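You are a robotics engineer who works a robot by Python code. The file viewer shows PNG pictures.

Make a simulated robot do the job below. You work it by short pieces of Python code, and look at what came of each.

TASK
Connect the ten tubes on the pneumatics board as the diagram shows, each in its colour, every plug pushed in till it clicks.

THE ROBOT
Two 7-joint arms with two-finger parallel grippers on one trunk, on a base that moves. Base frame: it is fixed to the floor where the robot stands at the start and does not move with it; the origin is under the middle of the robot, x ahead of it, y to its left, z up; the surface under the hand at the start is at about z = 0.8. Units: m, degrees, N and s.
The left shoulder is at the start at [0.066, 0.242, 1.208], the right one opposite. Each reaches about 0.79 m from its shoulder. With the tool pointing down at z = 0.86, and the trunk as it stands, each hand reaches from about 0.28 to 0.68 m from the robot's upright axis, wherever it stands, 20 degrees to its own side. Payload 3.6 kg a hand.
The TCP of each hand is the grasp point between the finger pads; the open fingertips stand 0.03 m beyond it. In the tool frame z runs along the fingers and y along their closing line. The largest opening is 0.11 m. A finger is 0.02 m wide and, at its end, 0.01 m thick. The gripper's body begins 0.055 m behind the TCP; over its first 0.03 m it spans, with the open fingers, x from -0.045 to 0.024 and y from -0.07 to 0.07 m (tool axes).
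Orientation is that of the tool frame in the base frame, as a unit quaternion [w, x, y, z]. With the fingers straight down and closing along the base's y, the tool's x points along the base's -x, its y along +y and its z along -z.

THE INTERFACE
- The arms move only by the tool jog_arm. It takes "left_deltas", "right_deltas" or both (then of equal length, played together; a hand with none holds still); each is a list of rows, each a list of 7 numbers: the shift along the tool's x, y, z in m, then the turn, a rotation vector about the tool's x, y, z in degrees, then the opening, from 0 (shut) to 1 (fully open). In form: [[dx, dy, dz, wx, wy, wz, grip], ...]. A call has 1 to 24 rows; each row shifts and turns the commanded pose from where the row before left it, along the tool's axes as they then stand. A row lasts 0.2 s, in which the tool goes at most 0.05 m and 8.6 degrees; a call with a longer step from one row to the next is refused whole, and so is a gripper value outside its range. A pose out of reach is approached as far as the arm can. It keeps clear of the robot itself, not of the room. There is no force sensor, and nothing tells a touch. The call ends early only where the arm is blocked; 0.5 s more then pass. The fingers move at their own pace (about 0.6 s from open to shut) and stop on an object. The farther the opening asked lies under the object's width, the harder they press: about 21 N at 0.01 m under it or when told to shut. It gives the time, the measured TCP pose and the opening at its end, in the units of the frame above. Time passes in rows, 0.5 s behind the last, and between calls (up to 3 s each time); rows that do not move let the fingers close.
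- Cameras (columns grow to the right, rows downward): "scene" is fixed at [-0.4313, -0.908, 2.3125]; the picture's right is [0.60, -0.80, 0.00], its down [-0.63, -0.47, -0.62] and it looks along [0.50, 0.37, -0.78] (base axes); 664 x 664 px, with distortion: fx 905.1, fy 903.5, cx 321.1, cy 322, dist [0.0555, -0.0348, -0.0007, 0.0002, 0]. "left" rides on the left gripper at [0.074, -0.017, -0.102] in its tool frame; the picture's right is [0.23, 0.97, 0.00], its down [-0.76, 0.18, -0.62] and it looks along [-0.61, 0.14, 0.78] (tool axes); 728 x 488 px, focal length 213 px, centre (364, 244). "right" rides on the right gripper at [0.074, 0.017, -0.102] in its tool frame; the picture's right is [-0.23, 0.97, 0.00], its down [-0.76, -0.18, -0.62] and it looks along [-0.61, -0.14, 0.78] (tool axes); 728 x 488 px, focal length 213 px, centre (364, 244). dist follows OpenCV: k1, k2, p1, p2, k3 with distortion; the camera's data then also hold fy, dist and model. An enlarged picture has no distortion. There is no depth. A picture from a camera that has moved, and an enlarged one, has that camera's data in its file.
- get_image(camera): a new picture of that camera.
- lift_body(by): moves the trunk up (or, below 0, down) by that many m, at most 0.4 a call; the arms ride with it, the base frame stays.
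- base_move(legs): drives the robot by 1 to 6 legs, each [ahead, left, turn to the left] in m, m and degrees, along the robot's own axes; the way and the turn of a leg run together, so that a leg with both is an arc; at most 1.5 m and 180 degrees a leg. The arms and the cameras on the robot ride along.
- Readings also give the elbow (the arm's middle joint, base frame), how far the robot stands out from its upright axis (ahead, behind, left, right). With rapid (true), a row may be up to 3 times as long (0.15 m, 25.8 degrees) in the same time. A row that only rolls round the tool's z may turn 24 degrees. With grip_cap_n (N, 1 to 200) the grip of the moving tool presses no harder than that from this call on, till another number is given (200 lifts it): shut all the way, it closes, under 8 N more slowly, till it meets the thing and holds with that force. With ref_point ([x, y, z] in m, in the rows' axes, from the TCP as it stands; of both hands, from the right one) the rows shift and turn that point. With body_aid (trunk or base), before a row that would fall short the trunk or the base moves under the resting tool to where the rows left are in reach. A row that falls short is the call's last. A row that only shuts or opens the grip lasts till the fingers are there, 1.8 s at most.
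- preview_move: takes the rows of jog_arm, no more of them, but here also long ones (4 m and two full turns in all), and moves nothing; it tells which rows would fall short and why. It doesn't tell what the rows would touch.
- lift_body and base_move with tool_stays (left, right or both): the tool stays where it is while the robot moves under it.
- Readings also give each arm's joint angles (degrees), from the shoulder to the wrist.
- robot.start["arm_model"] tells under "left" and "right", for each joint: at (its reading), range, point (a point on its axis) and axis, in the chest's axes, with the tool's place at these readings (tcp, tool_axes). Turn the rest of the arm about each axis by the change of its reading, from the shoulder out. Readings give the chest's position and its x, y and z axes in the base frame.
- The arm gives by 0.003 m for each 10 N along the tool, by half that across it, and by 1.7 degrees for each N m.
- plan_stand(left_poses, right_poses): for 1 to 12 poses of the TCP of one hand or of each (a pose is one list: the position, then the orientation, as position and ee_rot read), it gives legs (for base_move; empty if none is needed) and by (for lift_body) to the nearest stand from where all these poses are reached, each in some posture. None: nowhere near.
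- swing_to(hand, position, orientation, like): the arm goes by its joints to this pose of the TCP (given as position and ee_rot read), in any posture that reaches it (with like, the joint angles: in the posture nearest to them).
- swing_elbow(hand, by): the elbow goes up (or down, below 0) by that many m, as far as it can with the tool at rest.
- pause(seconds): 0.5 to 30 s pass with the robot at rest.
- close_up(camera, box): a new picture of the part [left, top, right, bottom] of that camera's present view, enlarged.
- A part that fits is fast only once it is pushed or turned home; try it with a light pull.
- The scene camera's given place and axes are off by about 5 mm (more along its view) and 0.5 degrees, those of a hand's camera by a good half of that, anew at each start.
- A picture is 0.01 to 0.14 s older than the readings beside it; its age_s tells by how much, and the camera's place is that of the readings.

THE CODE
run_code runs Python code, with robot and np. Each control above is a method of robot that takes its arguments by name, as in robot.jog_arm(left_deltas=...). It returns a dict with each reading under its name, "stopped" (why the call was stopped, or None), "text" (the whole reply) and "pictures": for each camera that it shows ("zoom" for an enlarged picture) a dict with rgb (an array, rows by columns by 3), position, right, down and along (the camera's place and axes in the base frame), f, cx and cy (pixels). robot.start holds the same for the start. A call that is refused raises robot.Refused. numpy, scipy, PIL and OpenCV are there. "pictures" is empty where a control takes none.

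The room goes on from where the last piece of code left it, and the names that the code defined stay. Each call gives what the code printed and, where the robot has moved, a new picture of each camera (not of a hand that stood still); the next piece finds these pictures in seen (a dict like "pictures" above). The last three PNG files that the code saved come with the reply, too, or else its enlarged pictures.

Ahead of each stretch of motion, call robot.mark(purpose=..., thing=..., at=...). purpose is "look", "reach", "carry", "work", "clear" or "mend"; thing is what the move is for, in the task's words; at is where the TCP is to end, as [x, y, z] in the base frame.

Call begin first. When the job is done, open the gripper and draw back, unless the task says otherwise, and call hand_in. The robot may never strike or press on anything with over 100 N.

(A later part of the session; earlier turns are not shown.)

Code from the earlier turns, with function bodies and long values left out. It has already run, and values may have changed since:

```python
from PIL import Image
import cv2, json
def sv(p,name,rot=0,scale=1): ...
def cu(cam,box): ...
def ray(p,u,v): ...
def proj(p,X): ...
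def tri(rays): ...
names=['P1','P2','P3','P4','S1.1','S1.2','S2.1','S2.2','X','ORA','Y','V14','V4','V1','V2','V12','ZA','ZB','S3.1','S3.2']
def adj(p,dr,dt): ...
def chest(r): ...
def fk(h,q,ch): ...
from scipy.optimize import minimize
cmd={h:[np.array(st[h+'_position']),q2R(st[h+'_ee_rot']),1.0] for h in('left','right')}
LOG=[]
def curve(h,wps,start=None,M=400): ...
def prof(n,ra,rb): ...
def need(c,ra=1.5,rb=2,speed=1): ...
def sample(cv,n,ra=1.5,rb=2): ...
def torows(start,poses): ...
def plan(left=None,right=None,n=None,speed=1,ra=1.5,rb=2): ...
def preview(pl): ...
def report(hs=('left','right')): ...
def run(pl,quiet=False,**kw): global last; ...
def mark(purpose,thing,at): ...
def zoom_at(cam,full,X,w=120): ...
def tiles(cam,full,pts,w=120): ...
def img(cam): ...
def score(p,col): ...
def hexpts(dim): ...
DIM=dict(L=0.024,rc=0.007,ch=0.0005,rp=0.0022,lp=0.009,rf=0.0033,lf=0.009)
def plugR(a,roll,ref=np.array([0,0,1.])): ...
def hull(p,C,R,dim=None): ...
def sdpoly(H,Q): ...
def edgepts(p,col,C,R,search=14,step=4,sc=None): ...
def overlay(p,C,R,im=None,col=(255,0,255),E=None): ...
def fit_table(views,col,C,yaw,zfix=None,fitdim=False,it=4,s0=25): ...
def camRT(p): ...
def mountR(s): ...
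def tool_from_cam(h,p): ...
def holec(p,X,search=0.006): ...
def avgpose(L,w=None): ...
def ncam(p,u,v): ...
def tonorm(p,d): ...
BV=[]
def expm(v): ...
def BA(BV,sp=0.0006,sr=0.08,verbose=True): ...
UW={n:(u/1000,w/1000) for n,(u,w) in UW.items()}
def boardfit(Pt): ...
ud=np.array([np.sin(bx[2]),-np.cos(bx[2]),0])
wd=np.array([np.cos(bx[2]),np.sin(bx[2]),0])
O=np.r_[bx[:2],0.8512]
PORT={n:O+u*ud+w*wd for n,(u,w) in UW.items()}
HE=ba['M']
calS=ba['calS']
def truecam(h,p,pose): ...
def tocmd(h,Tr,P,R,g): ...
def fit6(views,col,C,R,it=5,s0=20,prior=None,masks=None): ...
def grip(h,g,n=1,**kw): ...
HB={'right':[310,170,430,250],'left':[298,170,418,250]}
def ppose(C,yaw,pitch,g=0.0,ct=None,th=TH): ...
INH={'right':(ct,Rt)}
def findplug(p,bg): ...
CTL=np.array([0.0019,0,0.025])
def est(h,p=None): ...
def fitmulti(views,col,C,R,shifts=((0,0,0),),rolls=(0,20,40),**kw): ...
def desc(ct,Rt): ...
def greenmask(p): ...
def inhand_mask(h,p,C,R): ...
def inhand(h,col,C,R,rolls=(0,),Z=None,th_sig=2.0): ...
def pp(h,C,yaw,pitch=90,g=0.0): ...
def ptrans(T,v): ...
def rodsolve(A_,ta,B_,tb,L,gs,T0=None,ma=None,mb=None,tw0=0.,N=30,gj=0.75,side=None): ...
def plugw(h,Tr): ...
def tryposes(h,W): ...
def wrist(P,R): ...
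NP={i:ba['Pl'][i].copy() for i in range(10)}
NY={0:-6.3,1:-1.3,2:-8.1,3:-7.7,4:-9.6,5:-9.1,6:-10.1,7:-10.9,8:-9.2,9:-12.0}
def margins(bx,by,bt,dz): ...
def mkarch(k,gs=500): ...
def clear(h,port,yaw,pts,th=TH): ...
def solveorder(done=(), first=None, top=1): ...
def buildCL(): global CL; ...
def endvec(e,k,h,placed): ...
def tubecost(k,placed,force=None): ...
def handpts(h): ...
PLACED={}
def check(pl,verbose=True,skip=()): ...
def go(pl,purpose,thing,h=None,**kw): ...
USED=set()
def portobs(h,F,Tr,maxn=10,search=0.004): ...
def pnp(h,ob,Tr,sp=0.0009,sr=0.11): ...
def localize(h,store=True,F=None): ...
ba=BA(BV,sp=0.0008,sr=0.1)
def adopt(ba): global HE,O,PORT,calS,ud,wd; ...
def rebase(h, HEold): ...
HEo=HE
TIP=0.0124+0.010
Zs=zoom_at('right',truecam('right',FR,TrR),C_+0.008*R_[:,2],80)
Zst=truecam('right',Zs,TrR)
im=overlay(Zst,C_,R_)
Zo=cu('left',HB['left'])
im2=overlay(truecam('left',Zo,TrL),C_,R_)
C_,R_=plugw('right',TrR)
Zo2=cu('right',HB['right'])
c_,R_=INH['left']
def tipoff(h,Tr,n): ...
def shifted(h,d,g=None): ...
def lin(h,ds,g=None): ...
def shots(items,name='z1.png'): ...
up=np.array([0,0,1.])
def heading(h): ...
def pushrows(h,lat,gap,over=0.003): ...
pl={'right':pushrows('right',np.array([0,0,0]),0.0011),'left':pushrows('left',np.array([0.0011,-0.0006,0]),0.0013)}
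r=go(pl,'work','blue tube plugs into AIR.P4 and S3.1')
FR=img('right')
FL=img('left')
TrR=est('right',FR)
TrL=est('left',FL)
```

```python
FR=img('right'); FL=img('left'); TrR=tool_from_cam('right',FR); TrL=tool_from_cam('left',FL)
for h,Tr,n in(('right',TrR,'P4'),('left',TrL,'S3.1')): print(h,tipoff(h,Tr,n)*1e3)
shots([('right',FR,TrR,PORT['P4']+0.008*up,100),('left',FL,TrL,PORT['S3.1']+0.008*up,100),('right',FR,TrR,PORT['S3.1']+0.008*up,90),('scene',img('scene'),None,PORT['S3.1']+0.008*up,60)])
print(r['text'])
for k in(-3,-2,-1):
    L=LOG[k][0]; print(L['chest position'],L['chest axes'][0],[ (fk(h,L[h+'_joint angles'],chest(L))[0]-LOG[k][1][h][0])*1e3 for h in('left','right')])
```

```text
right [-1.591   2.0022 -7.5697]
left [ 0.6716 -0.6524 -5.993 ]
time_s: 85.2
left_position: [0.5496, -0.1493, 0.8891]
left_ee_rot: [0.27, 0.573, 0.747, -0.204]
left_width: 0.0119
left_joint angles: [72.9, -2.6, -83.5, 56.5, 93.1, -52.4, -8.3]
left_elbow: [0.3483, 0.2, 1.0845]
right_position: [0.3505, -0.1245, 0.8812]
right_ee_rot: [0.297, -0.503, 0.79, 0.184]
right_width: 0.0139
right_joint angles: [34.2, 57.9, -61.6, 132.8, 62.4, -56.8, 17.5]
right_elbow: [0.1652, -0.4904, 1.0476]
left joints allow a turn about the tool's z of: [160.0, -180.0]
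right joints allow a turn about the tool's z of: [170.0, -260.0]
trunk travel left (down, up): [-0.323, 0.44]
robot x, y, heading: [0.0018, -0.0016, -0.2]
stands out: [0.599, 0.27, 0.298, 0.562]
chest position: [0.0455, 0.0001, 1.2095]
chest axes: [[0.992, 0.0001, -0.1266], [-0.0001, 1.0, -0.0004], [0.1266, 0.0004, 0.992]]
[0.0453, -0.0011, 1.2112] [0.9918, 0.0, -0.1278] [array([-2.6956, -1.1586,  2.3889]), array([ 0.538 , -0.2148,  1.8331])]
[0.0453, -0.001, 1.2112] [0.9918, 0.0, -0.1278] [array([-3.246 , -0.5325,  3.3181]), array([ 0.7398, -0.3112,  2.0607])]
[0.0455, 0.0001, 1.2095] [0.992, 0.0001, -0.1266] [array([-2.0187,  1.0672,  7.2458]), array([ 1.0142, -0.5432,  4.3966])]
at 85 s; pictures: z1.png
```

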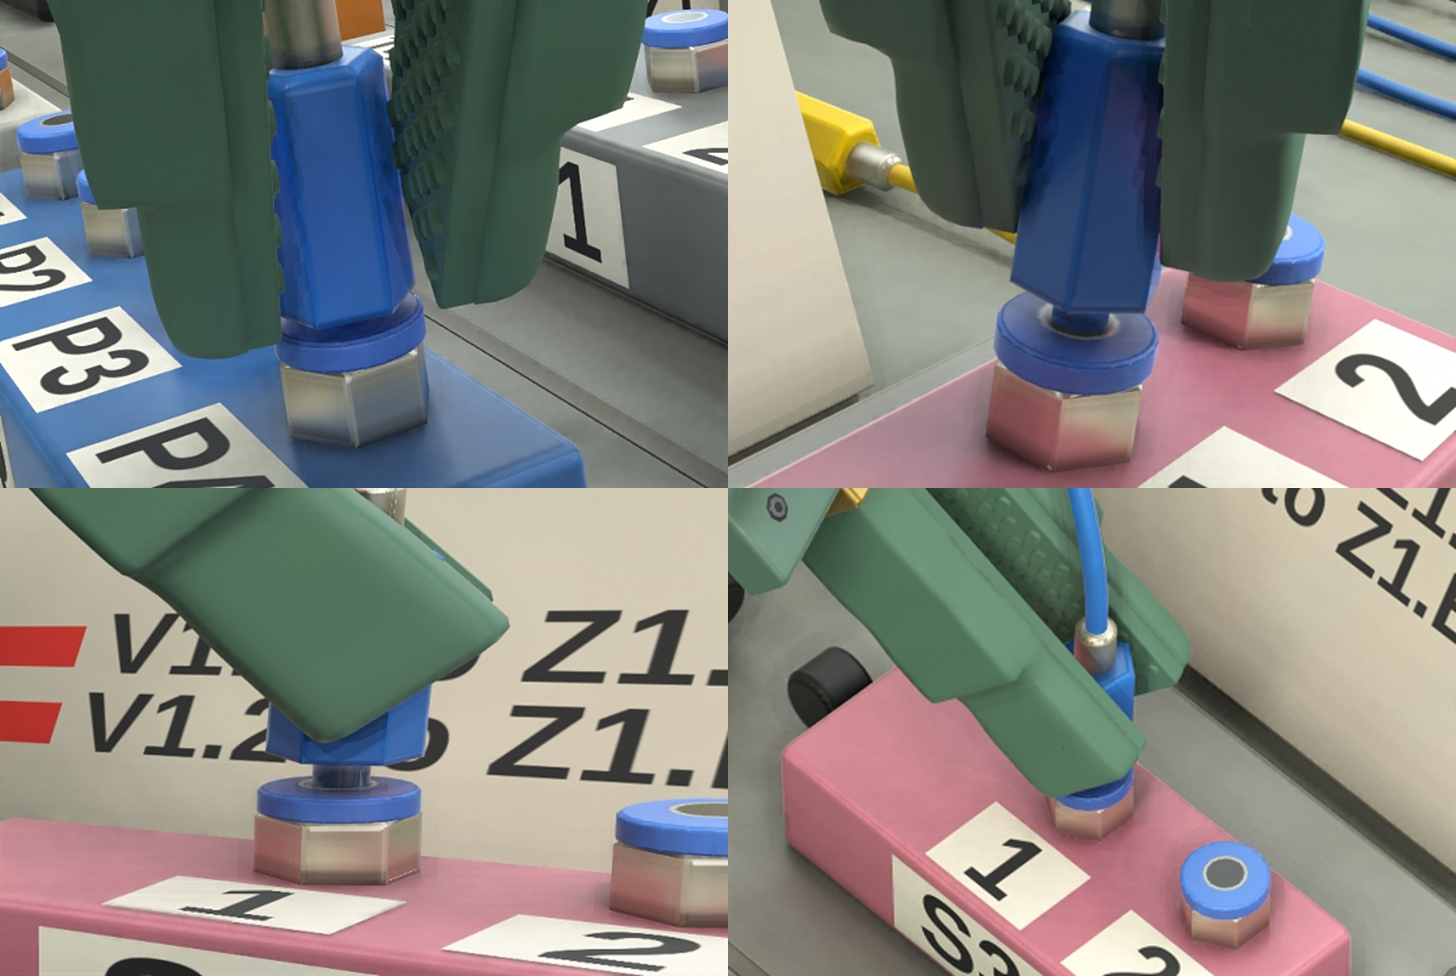

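```python
pl={'right':lin('right',[-up*0.001*k+heading('right')*0.0002*k for k in(1,2,3)]),'left':lin('left',[-up*0.005/3*k for k in(1,2,3)])}
r=go(pl,'work','blue tube plugs into AIR.P4 and S3.1')
FR=img('right'); FL=img('left'); TrR=est('right',FR); TrL=est('left',FL)
for h,Tr,n in(('right',TrR,'P4'),('left',TrL,'S3.1')): print(h,tipoff(h,Tr,n)*1e3)
shots([('right',FR,TrR,PORT['P4']+0.008*up,100),('left',FL,TrL,PORT['S3.1']+0.008*up,100),('right',FR,TrR,PORT['S3.1']+0.008*up,90)])
```

```text
3 rows; every row is in reach
t 86.1 rows 3
right P [ 0.3492 -0.1237  0.8811] meas-cmd mm [-0.15 -0.72  6.69] rot [ 0.42 -0.89 -0.09] w 0.0139 q [ 34  58 -62 133  62 -56  17]
left P [ 0.55   -0.1501  0.8844] meas-cmd mm [-1.39 -0.34  8.73] rot [-0.34 -0.18 -0.12] w 0.0119 q [ 72  -3 -83  55  94 -52 -10]
right [-1.502   0.7031 -9.6171]
left [  0.3287  -1.4728 -10.14  ]
at 86 s; pictures: scene, left, z1.png
```

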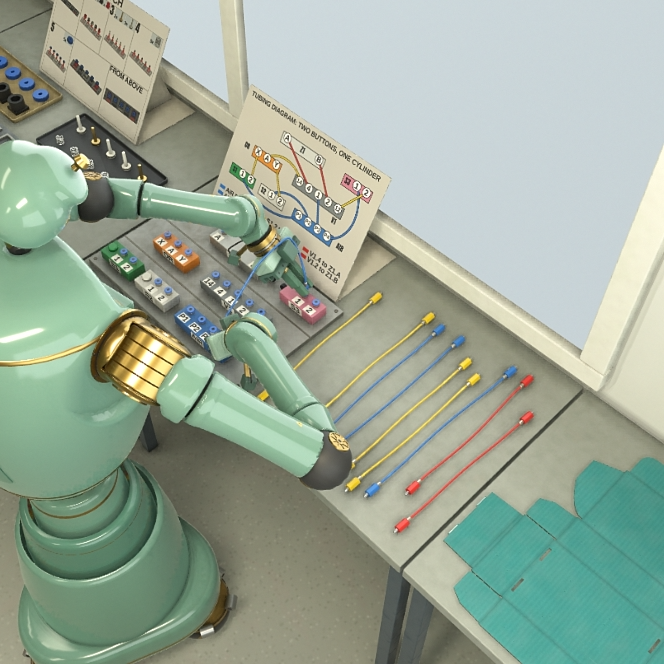

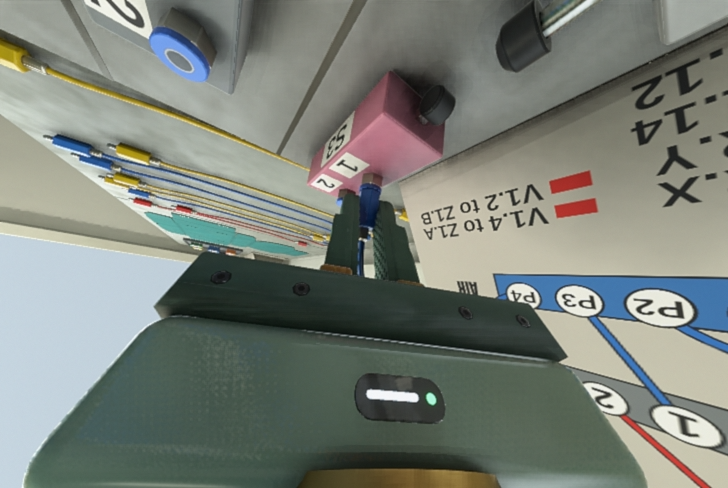

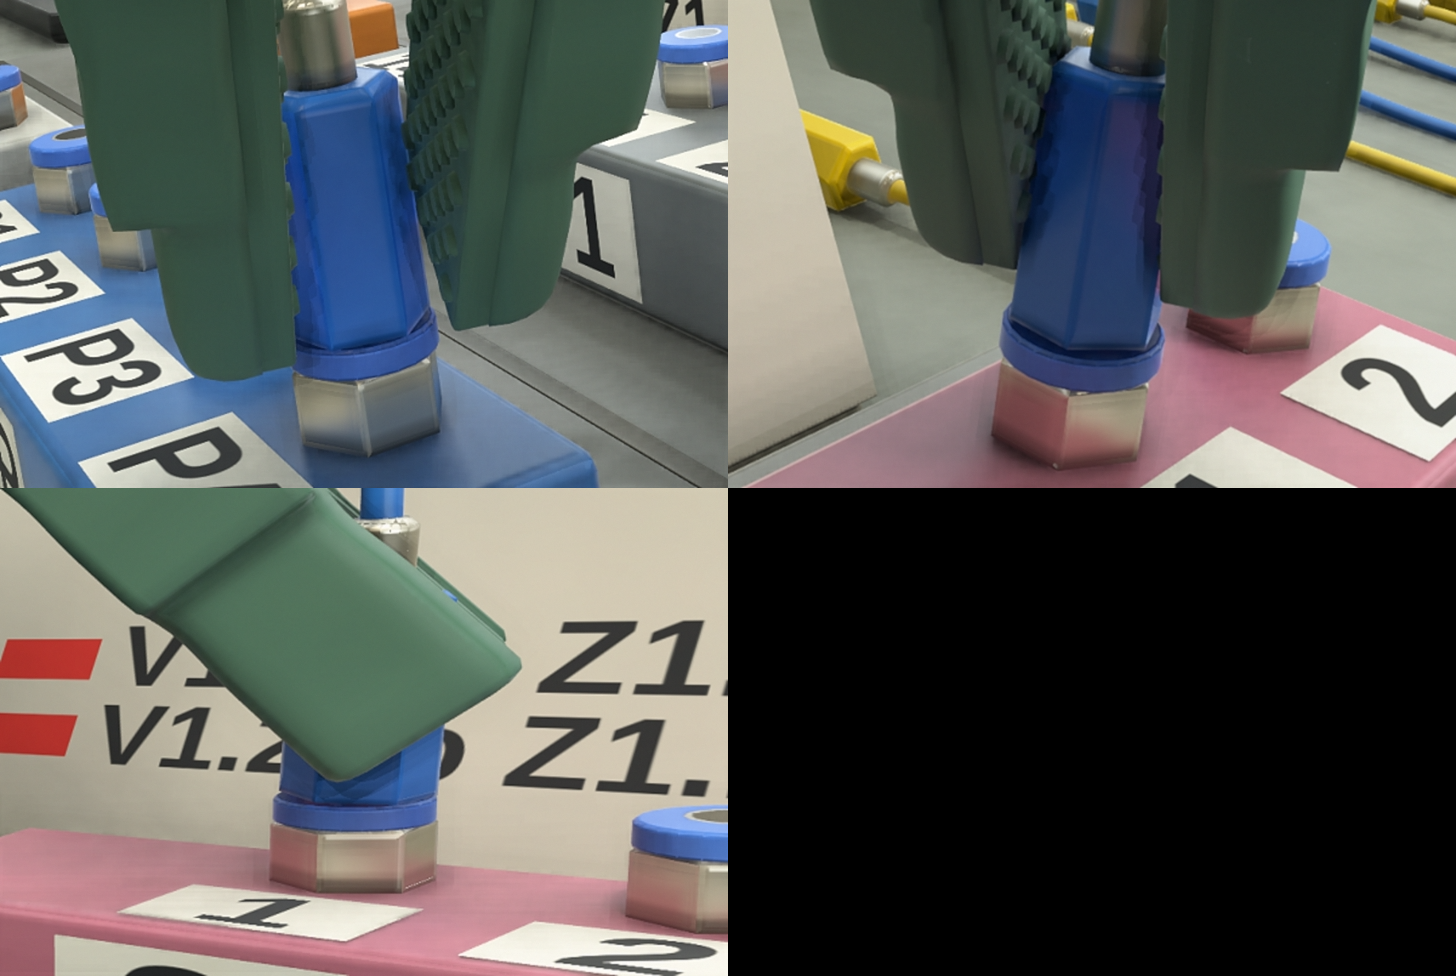

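```python
dR=0.0057+0.0025; dL=0.0075+0.003
pl={'right':lin('right',[(up*dR-heading('right')*0.0015)*k for k in(.4,.8,1)]),'left':lin('left',[(up*dL-heading('left')*0.0009)*k for k in(.4,.8,1)])}
r=go(pl,'work','light pull on the blue plugs')
FR=img('right'); FL=img('left'); TrR=est('right',FR); TrL=est('left',FL)
for h,Tr,n in(('right',TrR,'P4'),('left',TrL,'S3.1')): print(h,tipoff(h,Tr,n)*1e3,'true-cmd',(Tr[0]-cmd[h][0])*1e3)
shots([('right',FR,TrR,PORT['P4']+0.008*up,100),('left',FL,TrL,PORT['S3.1']+0.008*up,100),('right',FR,TrR,PORT['S3.1']+0.008*up,90)])
```

```text
3 rows; every row is in reach
t 87.0 rows 3
right P [ 0.3509 -0.1239  0.881 ] meas-cmd mm [ 2.19  0.44 -1.61] rot [-0.05 -0.16 -0.12] w 0.0139 q [ 35  58 -62 133  63 -58  18]
left P [ 0.5503 -0.1505  0.8847] meas-cmd mm [-0.85 -1.61 -1.47] rot [0.18 0.21 0.04] w 0.0119 q [ 73  -3 -83  56  93 -53  -8]
right [ -0.7704  -0.1276 -10.9945] true-cmd [ 1.5112  0.9151 -2.0579]
left [ 0.0129 -1.8924 -9.372 ] true-cmd [-1.3143 -1.5592 -0.6401]
at 87 s; pictures: scene, z1.png
```

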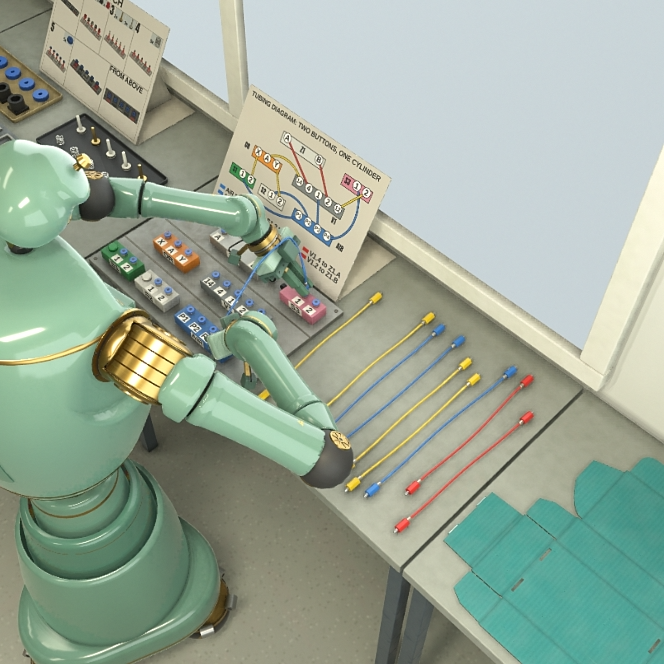

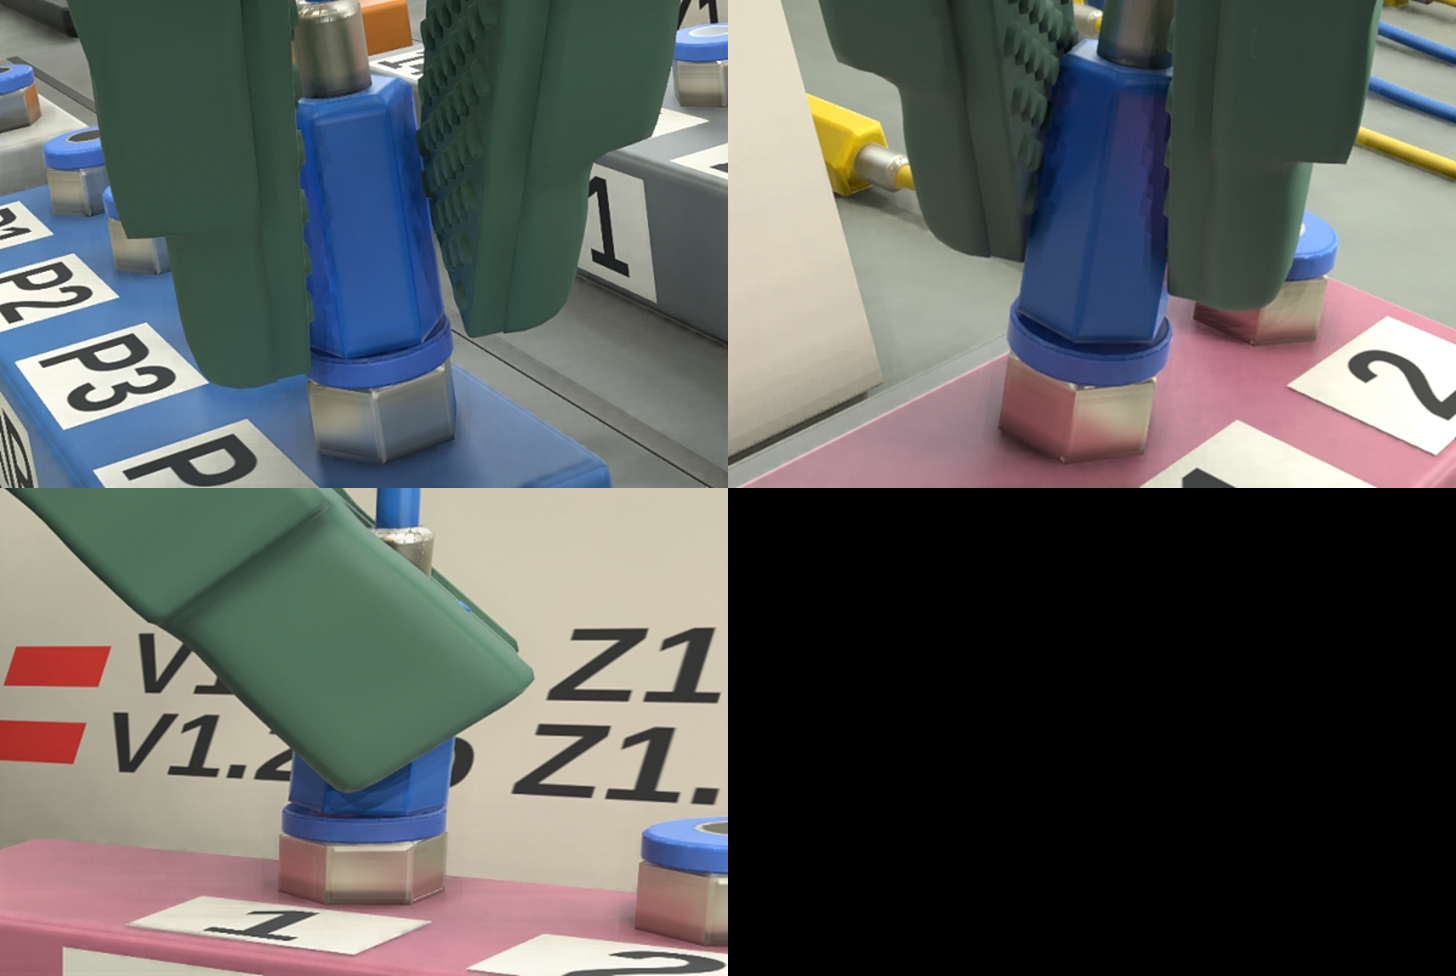

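```python
USED|={'P4','S3.1'}
SA=cu('scene',[200,205,340,345]); SAt=adj(SA,*calS)
im1=np.ascontiguousarray(SA['rgb']).copy(); im2=np.ascontiguousarray(FR['rgb']).copy(); FRt=truecam('right',FR,TrR)
def hv(a): return np.array([np.cos(np.radians(a)),np.sin(np.radians(a)),0])
def archmodel(r,l,yR,yL,D,L,gs,gj=0.75,**kw):
    d=PORT[l]-PORT[r]; pa=np.degrees(np.arctan2(d[1],d[0])); pa=(pa+90)%360-90; tw=yR+yL-2*pa+D
    return rodsolve(PORT[r]+0.034*up,up,PORT[l]+0.034*up,-up,L,gs,ma=hv(yR+90),mb=hv(yL+D+90),tw0=np.radians(-tw),gj=gj,**kw)
for gs,gj,col in((300,0.75,(255,0,0)),(1200,0.75,(255,255,0)),(600,0.2,(255,0,255))):
    pts,t,tw=archmodel('P4','S3.1',65,-75,93,0.356,gs,gj); print(tw,pts[:,2].max())
    for im,p in((im1,SAt),(im2,FRt)): cv2.polylines(im,[np.round(proj(p,pts)).astype(np.int32)],False,col,1,cv2.LINE_AA)
Image.fromarray(im1).save('z1.png'); Image.fromarray(im2).save('z2.png')
```

```text
-115.36172716807653 1.0090896216114447
-115.42500107754188 1.0080443451375751
-115.6830337497736 1.0087157512097562
at 87 s; pictures: z1.png, z2.png
```

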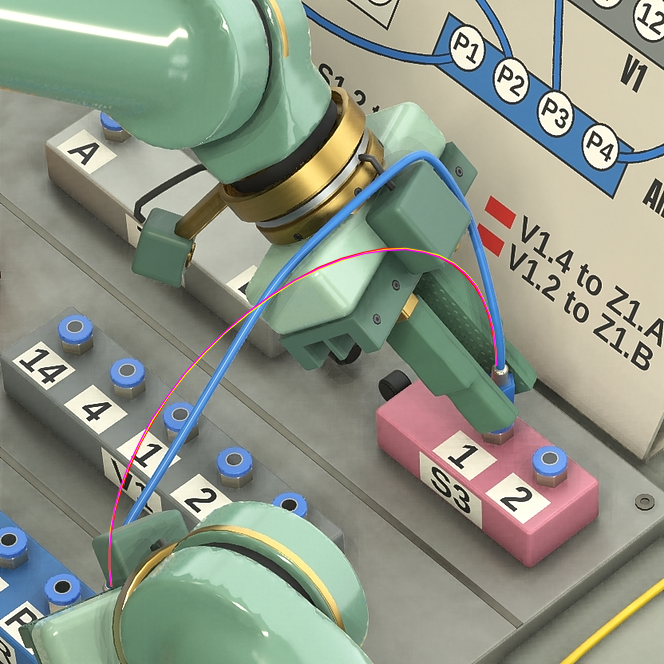

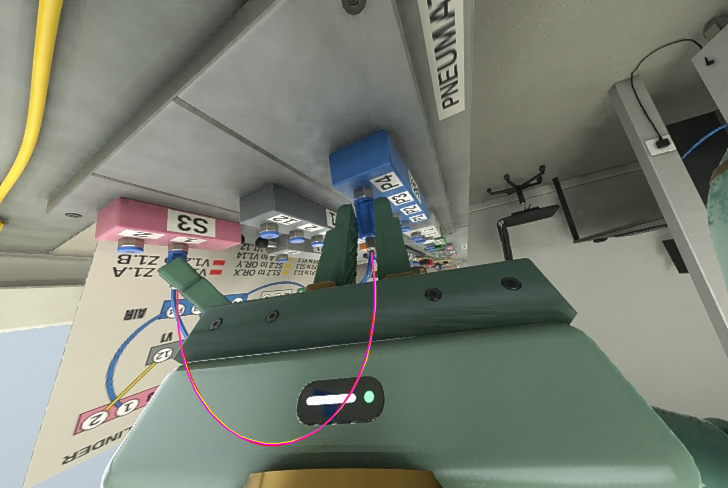

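```python
def rodsolve(A_,ta,B_,tb,L,gs,T0=None,ma=None,mb=None,tw0=0.,N=30,gj=0.75,side=None,test=False):
    ds=L/N; D=B_-A_
    if T0 is None:
        hdir=np.r_[D[:2],0]; hdir/=np.linalg.norm(hdir); f=np.linspace(0,np.pi,N+2)[1:-1]; T0=np.outer(np.cos(f),[0,0,1])+np.outer(np.sin(f),hdir)
        if side is not None: T0=T0+0.3*np.outer(np.sin(2*f),side)
    w=np.ones(N+1); w[0]=w[-1]=2; zw=(N-np.arange(N)-0.5)*ds*ds*gs; st_={'tw':tw0}
    def E(x):
        X=x.reshape(N,3); nr=np.linalg.norm(X,axis=1)[:,None]; t=X/nr; T=np.vstack([ta,t,tb]); d=np.diff(T,axis=0)
        e=(w*(d*d).sum(1)).sum()/(2*ds); wd_=w[:,None]*d/ds; g=wd_[:-1]-wd_[1:]
        e+=zw@t[:,2]; g[:,2]+=zw
        c=t.sum(0)*ds-D; e+=1e6*c@c; g+=2e6*c*ds
        if ma is not None:
            v=ptrans(T,ma); th=np.arctan2(np.cross(v,mb)@tb,v@mb); th=tw0+(th-tw0+np.pi)%(2*np.pi)-np.pi; st_['tw']=th
            e+=gj*th*th/(2*L)
            k=np.cross(T[:-1],T[1:])/(1+(T[:-1]*T[1:]).sum(1))[:,None]
            g+=SG*gj*th/L*(k[:-1]+k[1:])
        g=(g-t*(g*t).sum(1)[:,None])/nr
        return e+((nr-1)**2).sum()*10,(g+20*(nr-1)*t).ravel()
    if test:
        x=T0.ravel(); dx=np.random.default_rng(0).normal(size=x.shape)*1e-7; print((E(x+dx)[0]-E(x-dx)[0])/2,E(x)[1]@dx)
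    s=minimize(E,T0.ravel(),jac=True,method='L-BFGS-B',options=dict(maxiter=1500,maxcor=30,ftol=1e-12)); X=s.x.reshape(N,3); t=X/np.linalg.norm(X,axis=1)[:,None]
    return A_+np.vstack([[0,0,0],np.cumsum(t*ds,0)]),t,np.degrees(st_['tw'])
for SG in(1,-1): print(archmodel('P4','S3.1',65,-75,93,0.356,300,test=True)[2])
im1=np.ascontiguousarray(SA['rgb']).copy(); im2=np.ascontiguousarray(FR['rgb']).copy()
for gs,gj,col in((300,0.75,(255,0,0)),(1500,0.75,(255,255,0)),(300,2,(255,0,255))):
    pts,t,tw=archmodel('P4','S3.1',65,-75,93,0.356,gs,gj); print(tw,pts[:,2].max())
    for im,p in((im1,SAt),(im2,FRt)): cv2.polylines(im,[np.round(proj(p,pts)).astype(np.int32)],False,col,1,cv2.LINE_AA)
Image.fromarray(im1).save('z1.png')
```

```text
4.376908736958285e-05 4.376908852254781e-05
-115.36172716807653
4.376908736958285e-05 4.3804787677095365e-05
-116.02980436160061
-116.02980436160061 1.008894780943298
-115.97651849858045 1.0073878877294964
-116.26781986094218 1.0085074641617642
at 87 s; pictures: z1.png
```

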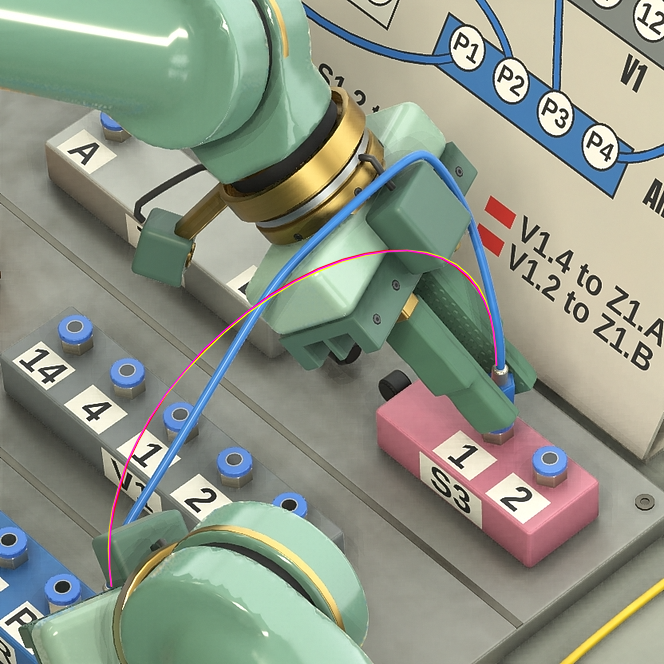

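```python
SG=1
PLACED['B4']=np.vstack([archmodel('P4','S3.1',65,-75,93,0.356,300)[0],[PORT[e]+z*up for e in('P4','S3.1') for z in(.005,.015,.025)]])
OFF={'left':np.array([-1.0,0.1,0.9])*1e-3,'right':np.array([2.0,0.85,0.9])*1e-3}
def cp(h,W): return (W[0]-OFF[h],W[1],W[2])
def back(h,d,g,dz=0): return (cmd[h][0]-cmd[h][1][:,2]*d+dz*up,cmd[h][1],g)
def pregrasp(i,dz=0.04): return cp('right',ppose(NP[i]+dz*up,NY[i],0,0.28))
def withopen(pl,g):
    return {h:[(cmd[h][0],cmd[h][1],g[h])]+p for h,p in pl.items()}
def padto(pl):
    n=max(len(p) for p in pl.values()); return {h:p+[p[-1]]*(n-len(p)) for h,p in pl.items()}
def plan1(h,W,g0=None,**kw):
    old=cmd[h][2]
    if g0 is not None: cmd[h][2]=g0
    p=plan(**{h:W},**kw)[h]; cmd[h][2]=old; return p
GO=0.235
WR=[back('right',0.035,GO),cp('right',ppose([0.36,-0.20,0.92],35,55,0.28)),cp('right',ppose(NP[0]+0.075*up,0,10,0.28)),pregrasp(0)]
WL=[back('left',0.05,GO),cp('left',ppose([0.47,-0.05,1.08],-70,90,0.36,CTL))]
pl=withopen(padto({'right':plan1('right',WR,GO),'left':plan1('left',WL,GO,speed=0.7)}),{'left':GO,'right':GO})
_=check(pl); _=preview(pl)
```

```text
hand-hand [100, 107, 129, 134, 137, 144, 145, 134, 121, 114, 111, 108, 103, 102, 106, 120, 141, 150]
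  left tubes -8B4 -6B4 10B4 24 34 36 39 51 69 85 91 91 91 91 91 91 91 91
  left wrist dist 0.396..0.559
  right tubes -4B4 4B4 32 43 49 55 60 55 54 55 51 48 46 43 46 37 37 39
  right wrist dist 0.250..0.471
18 rows; every row is in reach
at 87 s; pictures: scene
```

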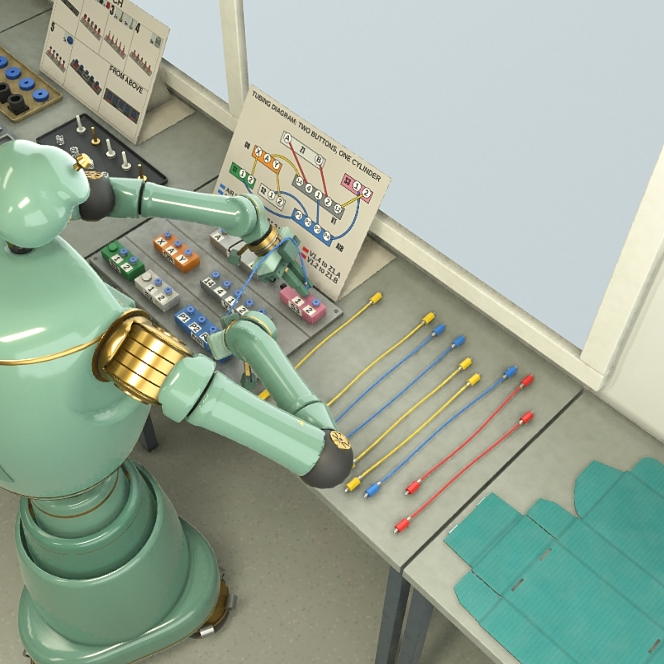

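```python
def release(hs,d=0.04,g=GO,thing='tube',dirs=None):
    pl={}
    for h in hs:
        v=-cmd[h][1][:,2] if not dirs or h not in dirs else np.array(dirs[h])
        pl[h]=[shifted(h,[0,0,0],g)]+lin(h,[v*d*k for k in(.25,.7,1)],g)
    return go(pl,'clear',thing,quiet=True)
r=release(['left','right'],thing='blue tube')
WR=[cp('right',ppose([0.36,-0.20,0.92],35,55,0.28)),cp('right',ppose(NP[0]+0.075*up,0,10,0.28)),pregrasp(0)]
WL=[cp('left',ppose([0.47,-0.05,1.08],-70,90,0.36,CTL))]
pl=padto({'right':plan1('right',WR),'left':plan1('left',WL,speed=0.7)})
_=check(pl); r=go(pl,'reach','yellow tube, near plug')
SA=cu('scene',[200,205,340,345]); sv(SA,'z1.png')
```

```text
4 rows; every row is in reach
 hand-hand [123, 121, 122, 130, 134, 128, 119, 116, 113, 111, 106, 102, 102, 107, 121, 142, 150]
  left tubes 12B4 23 30 28 29 44 66 85 91 91 91 91 91 91 91 91 91
  left wrist dist 0.396..0.525
  right tubes 23 32 38 47 56 56 54 54 54 50 48 45 43 45 37 37 39
  right wrist dist 0.252..0.472
17 rows; every row is in reach
t 92.6 rows 17
right P [ 0.3387 -0.2323  0.8675] meas-cmd mm [-0.56  2.03  0.71] rot [-0.09  0.    0.14] w 0.0304 q [  71   43  -92   88  155 -126   97]
left P [ 0.4658 -0.034   1.101 ] meas-cmd mm [-0.2   2.37  1.53] rot [-0.06 -0.05  0.13] w 0.0389 q [ 96  27 -81 110 101 -69  34]
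at 93 s; pictures: scene, right, left, z1.png
```

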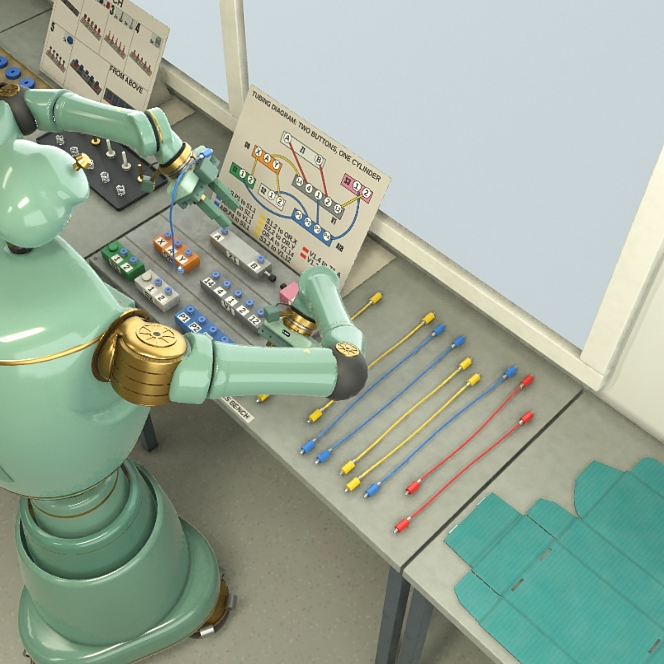

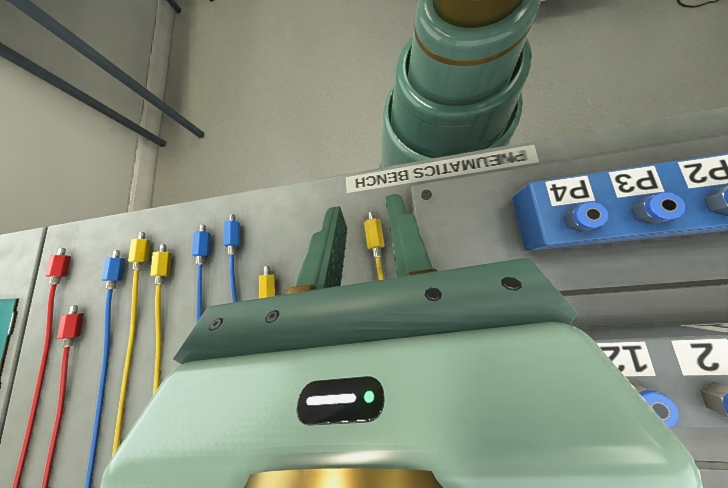

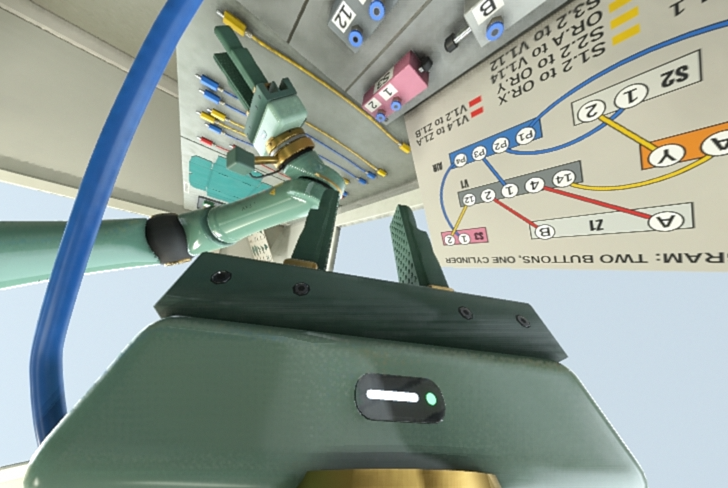

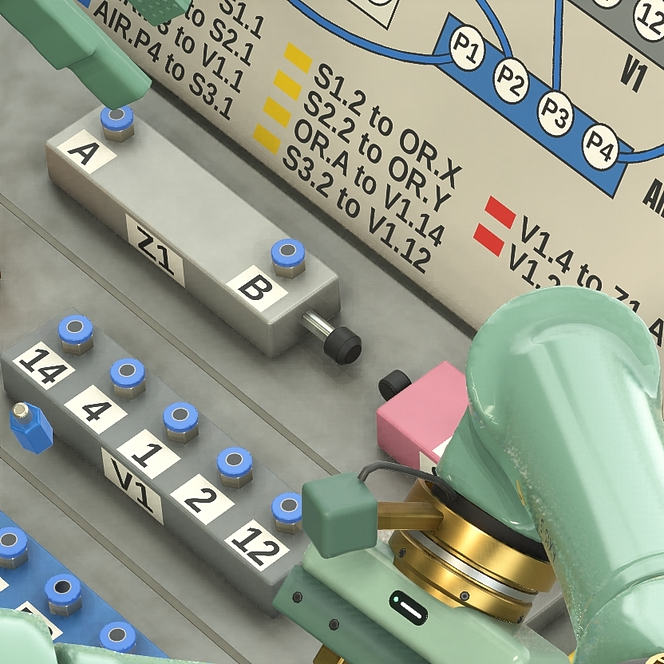

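```python
A=cu('scene',[150,120,250,220]); sv(A,'z1.png')
B=cu('scene',[120,120,330,330]); sv(B,'z2.png')
for k in(-2,-1):
    L=LOG[k][0]; print(L['text'])
sv(img('left'),'z3.png')
```

```text
time_s: 88.5
left_position: [0.5442, -0.124, 0.9177]
left_ee_rot: [0.271, 0.573, 0.747, -0.201]
left_width: 0.0259
left_joint angles: [75.5, 4.4, -83.5, 68.2, 92.2, -55.6, -0.8]
left_elbow: [0.3587, 0.2367, 1.0973]
right_position: [0.339, -0.1466, 0.9131]
right_ee_rot: [0.292, -0.504, 0.792, 0.184]
right_width: 0.0257
right_joint angles: [36.2, 64.9, -59.7, 138.8, 68.0, -57.3, 18.4]
right_elbow: [0.1537, -0.5115, 1.0801]
left joints allow a turn about the tool's z of: [170.0, -210.0]
right joints allow a turn about the tool's z of: [160.0, -200.0]
trunk travel left (down, up): [-0.323, 0.44]
robot x, y, heading: [0.0018, -0.0015, -0.2]
stands out: [0.594, 0.27, 0.304, 0.582]
chest position: [0.0463, -0.0015, 1.2097]
chest axes: [[0.9918, 0.0003, -0.1281], [-0.0002, 1.0, 0.0006], [0.1281, -0.0006, 0.9918]]
time_s: 92.6
left_position: [0.4658, -0.034, 1.101]
left_ee_rot: [0.281, 0.538, 0.77, -0.196]
left_width: 0.0389
left_joint angles: [95.8, 27.4, -81.2, 109.8, 101.1, -69.4, 33.6]
left_elbow: [0.3579, 0.3584, 1.2057]
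right_position: [0.3387, -0.2323, 0.8675]
right_ee_rot: [-0.422, 0.049, 0.905, 0.022]
right_width: 0.0304
right_joint angles: [70.7, 42.8, -91.5, 88.2, 154.7, -126.2, 96.7]
right_elbow: [0.288, -0.4327, 1.0957]
left joints allow a turn about the tool's z of: [210.0, -140.0]
right joints allow a turn about the tool's z of: [100.0, -290.0]
trunk travel left (down, up): [-0.323, 0.44]
robot x, y, heading: [0.0018, -0.0016, -0.2]
stands out: [0.531, 0.27, 0.421, 0.499]
chest position: [0.0461, 0.0004, 1.2115]
chest axes: [[0.9918, 0.0, -0.1274], [0.0, 1.0, 0.0], [0.1274, 0.0, 0.9918]]
at 98 s; pictures: z1.png, z2.png, z3.png
```

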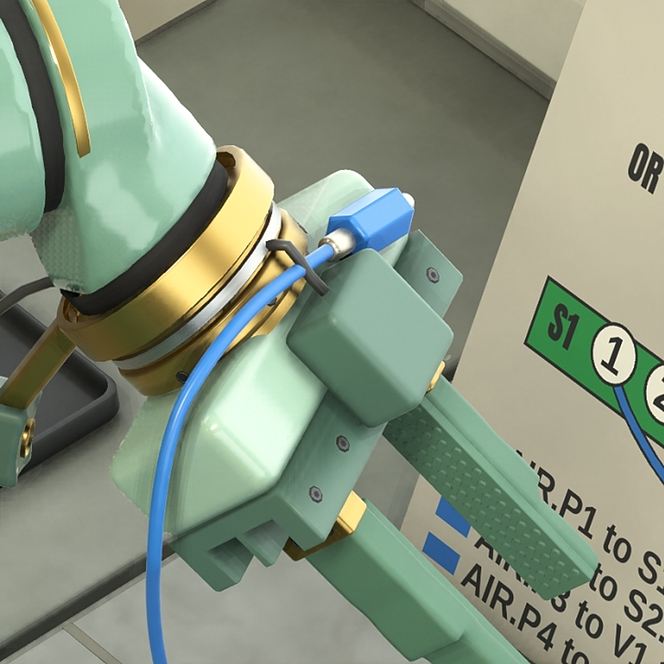

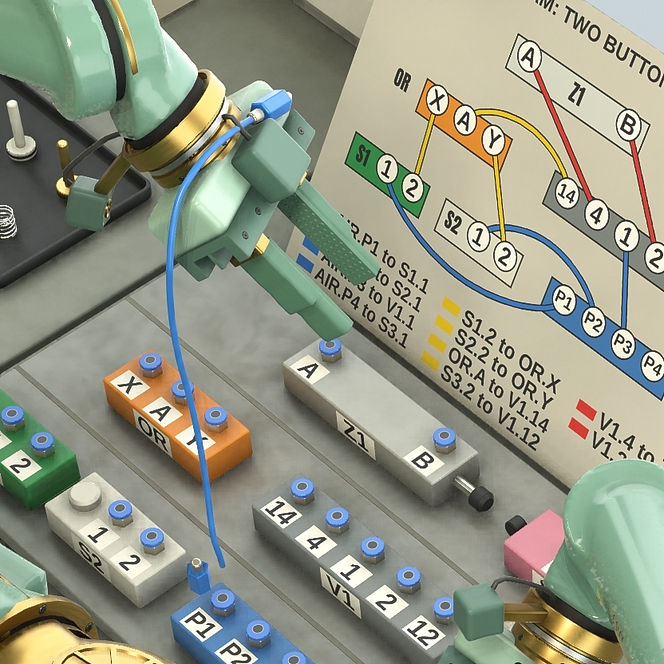

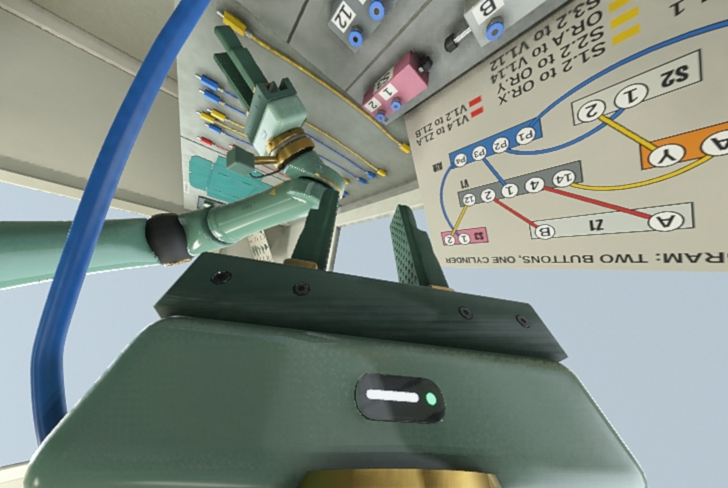

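```python
USED.clear(); PLACED.clear()
last=robot.pause(seconds=25)
B=cu('scene',[120,120,330,330]); sv(B,'z1.png')
FR=img('right'); FL=img('left'); TrR,_=localize('right',F=FR); TrL,_=localize('left',F=FL)
sv(FR,'z2.png')
A=cu('scene',[165,125,235,195]); sv(A,'z3.png')
```

```text
right ports ['P4', 'P3'] res 0.3 shift [ 0.69 -0.87 -0.2 ] [ 0.01 -0.01 -0.01] sd [0.24 0.33 0.5 ] | true-cmd [ 0.01  1.12 -0.57] [-0.14 -0.2   0.15]
left ports ['V2', 'V12', 'ZB', 'S3.1', 'S3.2'] res 0.5 shift [ 0.04  0.53 -0.8 ] [0.   0.   0.06] sd [0.36 0.29 0.28] | true-cmd [-0.47  2.23  1.2 ] [-0.06 -0.03  0.18]
at 130 s; pictures: scene, z1.png, z2.png, z3.png
```

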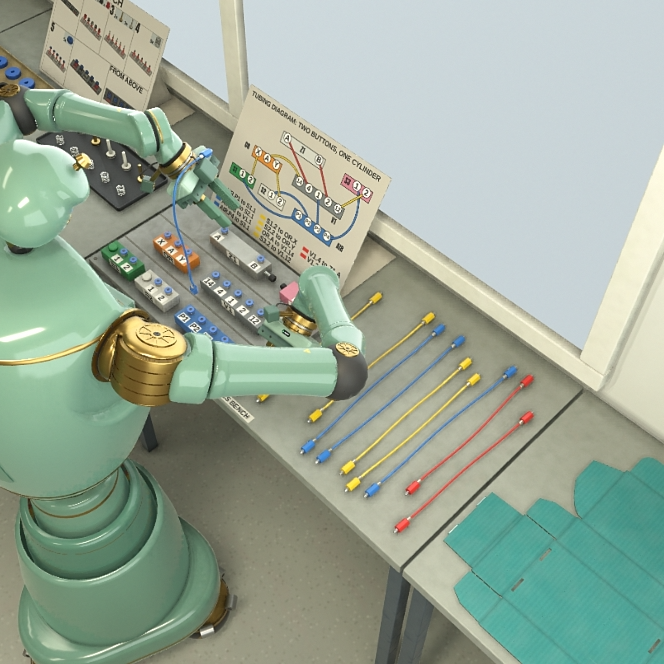

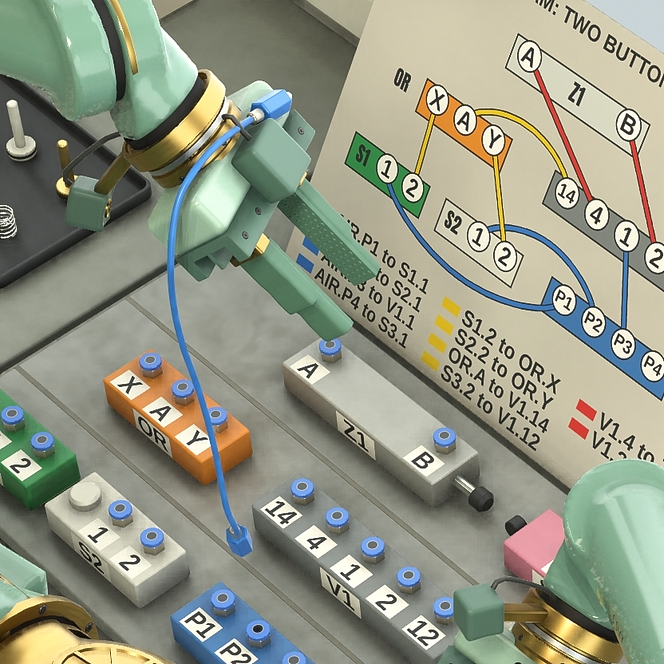

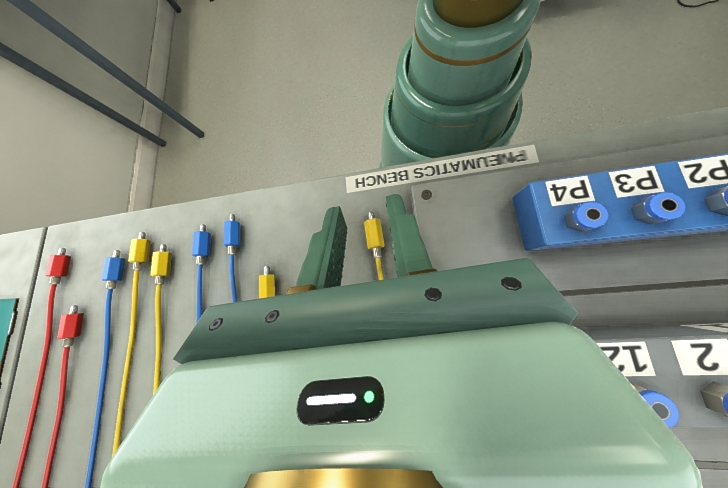

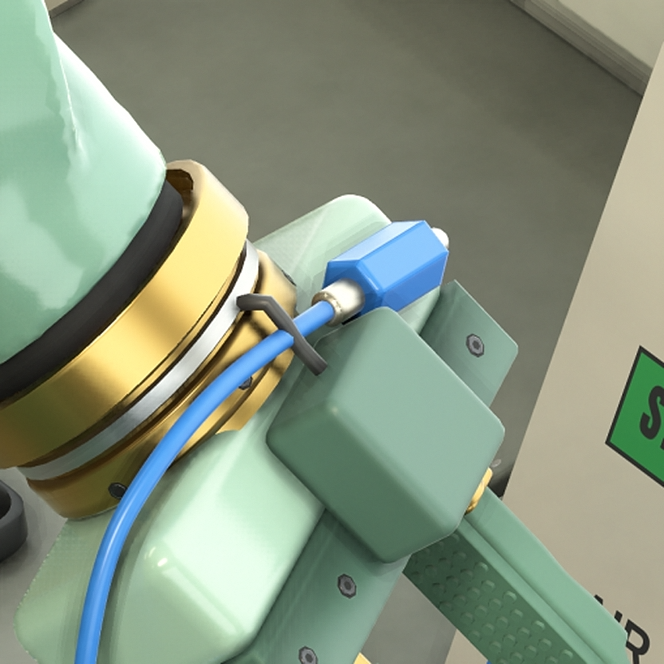

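```python
FS=img('scene'); FSt=adj(FS,*calS)
Zs=cu('scene',[150,245,240,335]); Zst=adj(Zs,*calS)
m=cv2.morphologyEx((score(Zs,'b')>.5).astype('uint8'),cv2.MORPH_OPEN,np.ones((25,25),'uint8')); n_,lab,s_,cen=cv2.connectedComponentsWithStats(m)
j=1+np.argmin(np.linalg.norm(cen[1:]-[335,340],axis=1)); print(cen[j])
o,d=ray(Zst,*cen[j])
for z in(0.85,0.87,0.89,0.91,0.93): print(o+d*(z-o[2])/d[2])
C0=o+d*(0.89-o[2])/d[2]
Ch,Rh,inf=fitmulti([Zst],'b',C0,plugR([0,0,-1],0,np.array([1.,0,0])),rolls=(0,15,30,45),prior=(0.05,15),s0=12); print(Ch,Rh[:,2],inf['med'],inf['inl'],inf['sd'])
Image.fromarray(overlay(Zst,Ch,Rh)).save('z1.png')
# hanging tube seen by the left camera against the scene camera
FLt=truecam('left',FL,TrL); Bt=adj(B,*calS)
poly=np.array([(200,165),(178,210),(171,250),(170,290),(176,335),(190,378),(208,415),(214,450),(218,490),(232,528)],float)
dense=np.vstack([np.linspace(a,b,30) for a,b in zip(poly,poly[1:])])
for uv in[(185,0),(140,72),(100,180),(65,280),(47,370)]:
    e=[tri([ray(FLt,*uv),ray(Bt,*q)]) for q in dense]; i=np.argmin([x[1][0] for x in e]); print(uv,e[i][0],round(e[i][1][0],4),dense[i])
At=adj(A,*calS); o,d=ray(At,388,268); Pl,Rl=TrL; t=(-0.029-(o-Pl)@Rl[:,0])/(d@Rl[:,0]); Ctop=o+t*d; print('top plug',Ctop,Rl.T@(Ctop-Pl))
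for uv in[(386,308),(503,420),(395,562),(268,440)]:
    o,d=ray(At,*uv); t=(-0.045-(o-Pl)@Rl[:,0])/(d@Rl[:,0]); print('bump corner',Rl.T@(o+t*d-Pl))
```

```text
[297.1825 338.3057]
[0.416  0.0365 0.85  ]
[0.4045 0.0236 0.87  ]
[0.393  0.0107 0.89  ]
[ 0.3815 -0.0022  0.91  ]
[ 0.37   -0.0152  0.93  ]
[0.4008 0.0207 0.8807] [ 0.2908  0.2125 -0.9329] 0.13350544454295882 0.9833333333333333 [0.0082 0.0092 0.0141 0.011  0.0133 0.023 ]
(185, 0) [ 0.3582 -0.0336  1.0219] 0.0 [215.6552 466.5517]
(140, 72) [ 0.3507 -0.0428  1.0578] 0.0 [212.3448 440.3448]
(100, 180) [ 0.3696 -0.0058  1.1153] 0.0 [174.7586 325.6897]
(65, 280) [ 0.3715 -0.0047  1.1407] 0.0 [170.2069 291.5517]
(47, 370) [ 0.3739 -0.0061  1.1605] 0.0 [170.6207 265.1724]
top plug [0.4879 0.0128 1.1889] [-0.029   0.0372 -0.0909]
bump corner [-0.045   0.0128 -0.0944]
bump corner [-0.045   0.0146 -0.0621]
bump corner [-0.045  -0.033  -0.0683]
bump corner [-0.045  -0.0343 -0.1026]
at 134 s; pictures: z1.png
```

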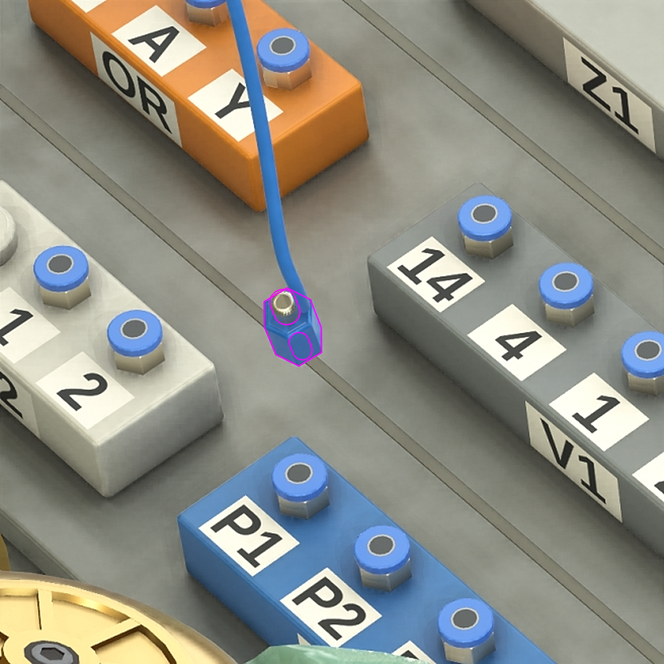

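```python
OFF['right']=np.array([1.5,1.0,0.4])*1e-3
Cg=np.array([0.387,0.003,0.90])
WR=[cp('right',ppose([0.345,-0.215,0.905],5,15,0.3)),cp('right',ppose([0.375,-0.15,0.935],45,60,0.4)),cp('right',ppose(Cg-0.07*hv(70)+0.015*up,70,90,0.45,CTL))]
pl=plan(right=WR); _=check(pl); r=go(pl,'mend','blue tube, hanging plug')
TrR,FR=localize('right'); FRt=truecam('right',FR,TrR)
Zr=zoom_at('right',FRt,Cg,140); sv(Zr,'z1.png')
Zs=cu('scene',[150,245,240,335]); sv(Zs,'z2.png')
```

```text
hand-hand [137, 105, 85, 75, 73, 76, 77, 78, 82, 88, 95, 102, 107, 105, 105, 107, 107]
  right wrist dist 0.273..0.464
17 rows; every row is in reach
t 141.5 rows 17
right P [ 0.3566 -0.0764  0.9343] meas-cmd mm [ 0.04  1.11 -0.67] rot [-0.03  0.01 -0.02] w 0.049 q [ 36  44 -51 135  76 -81  23]
right ports ['P4', 'P3', 'P2', 'V12', 'V2', 'P1', 'S2.2', 'V1', 'S3.1'] res 0.5 shift [ 0.57 -0.63  0.7 ] [-0.11  0.08 -0.11] sd [0.07 0.09 0.1 ] | true-cmd [1.11 1.3  0.14] [-0.18  0.08 -0.12]
at 143 s; pictures: scene, right, z1.png, z2.png
```

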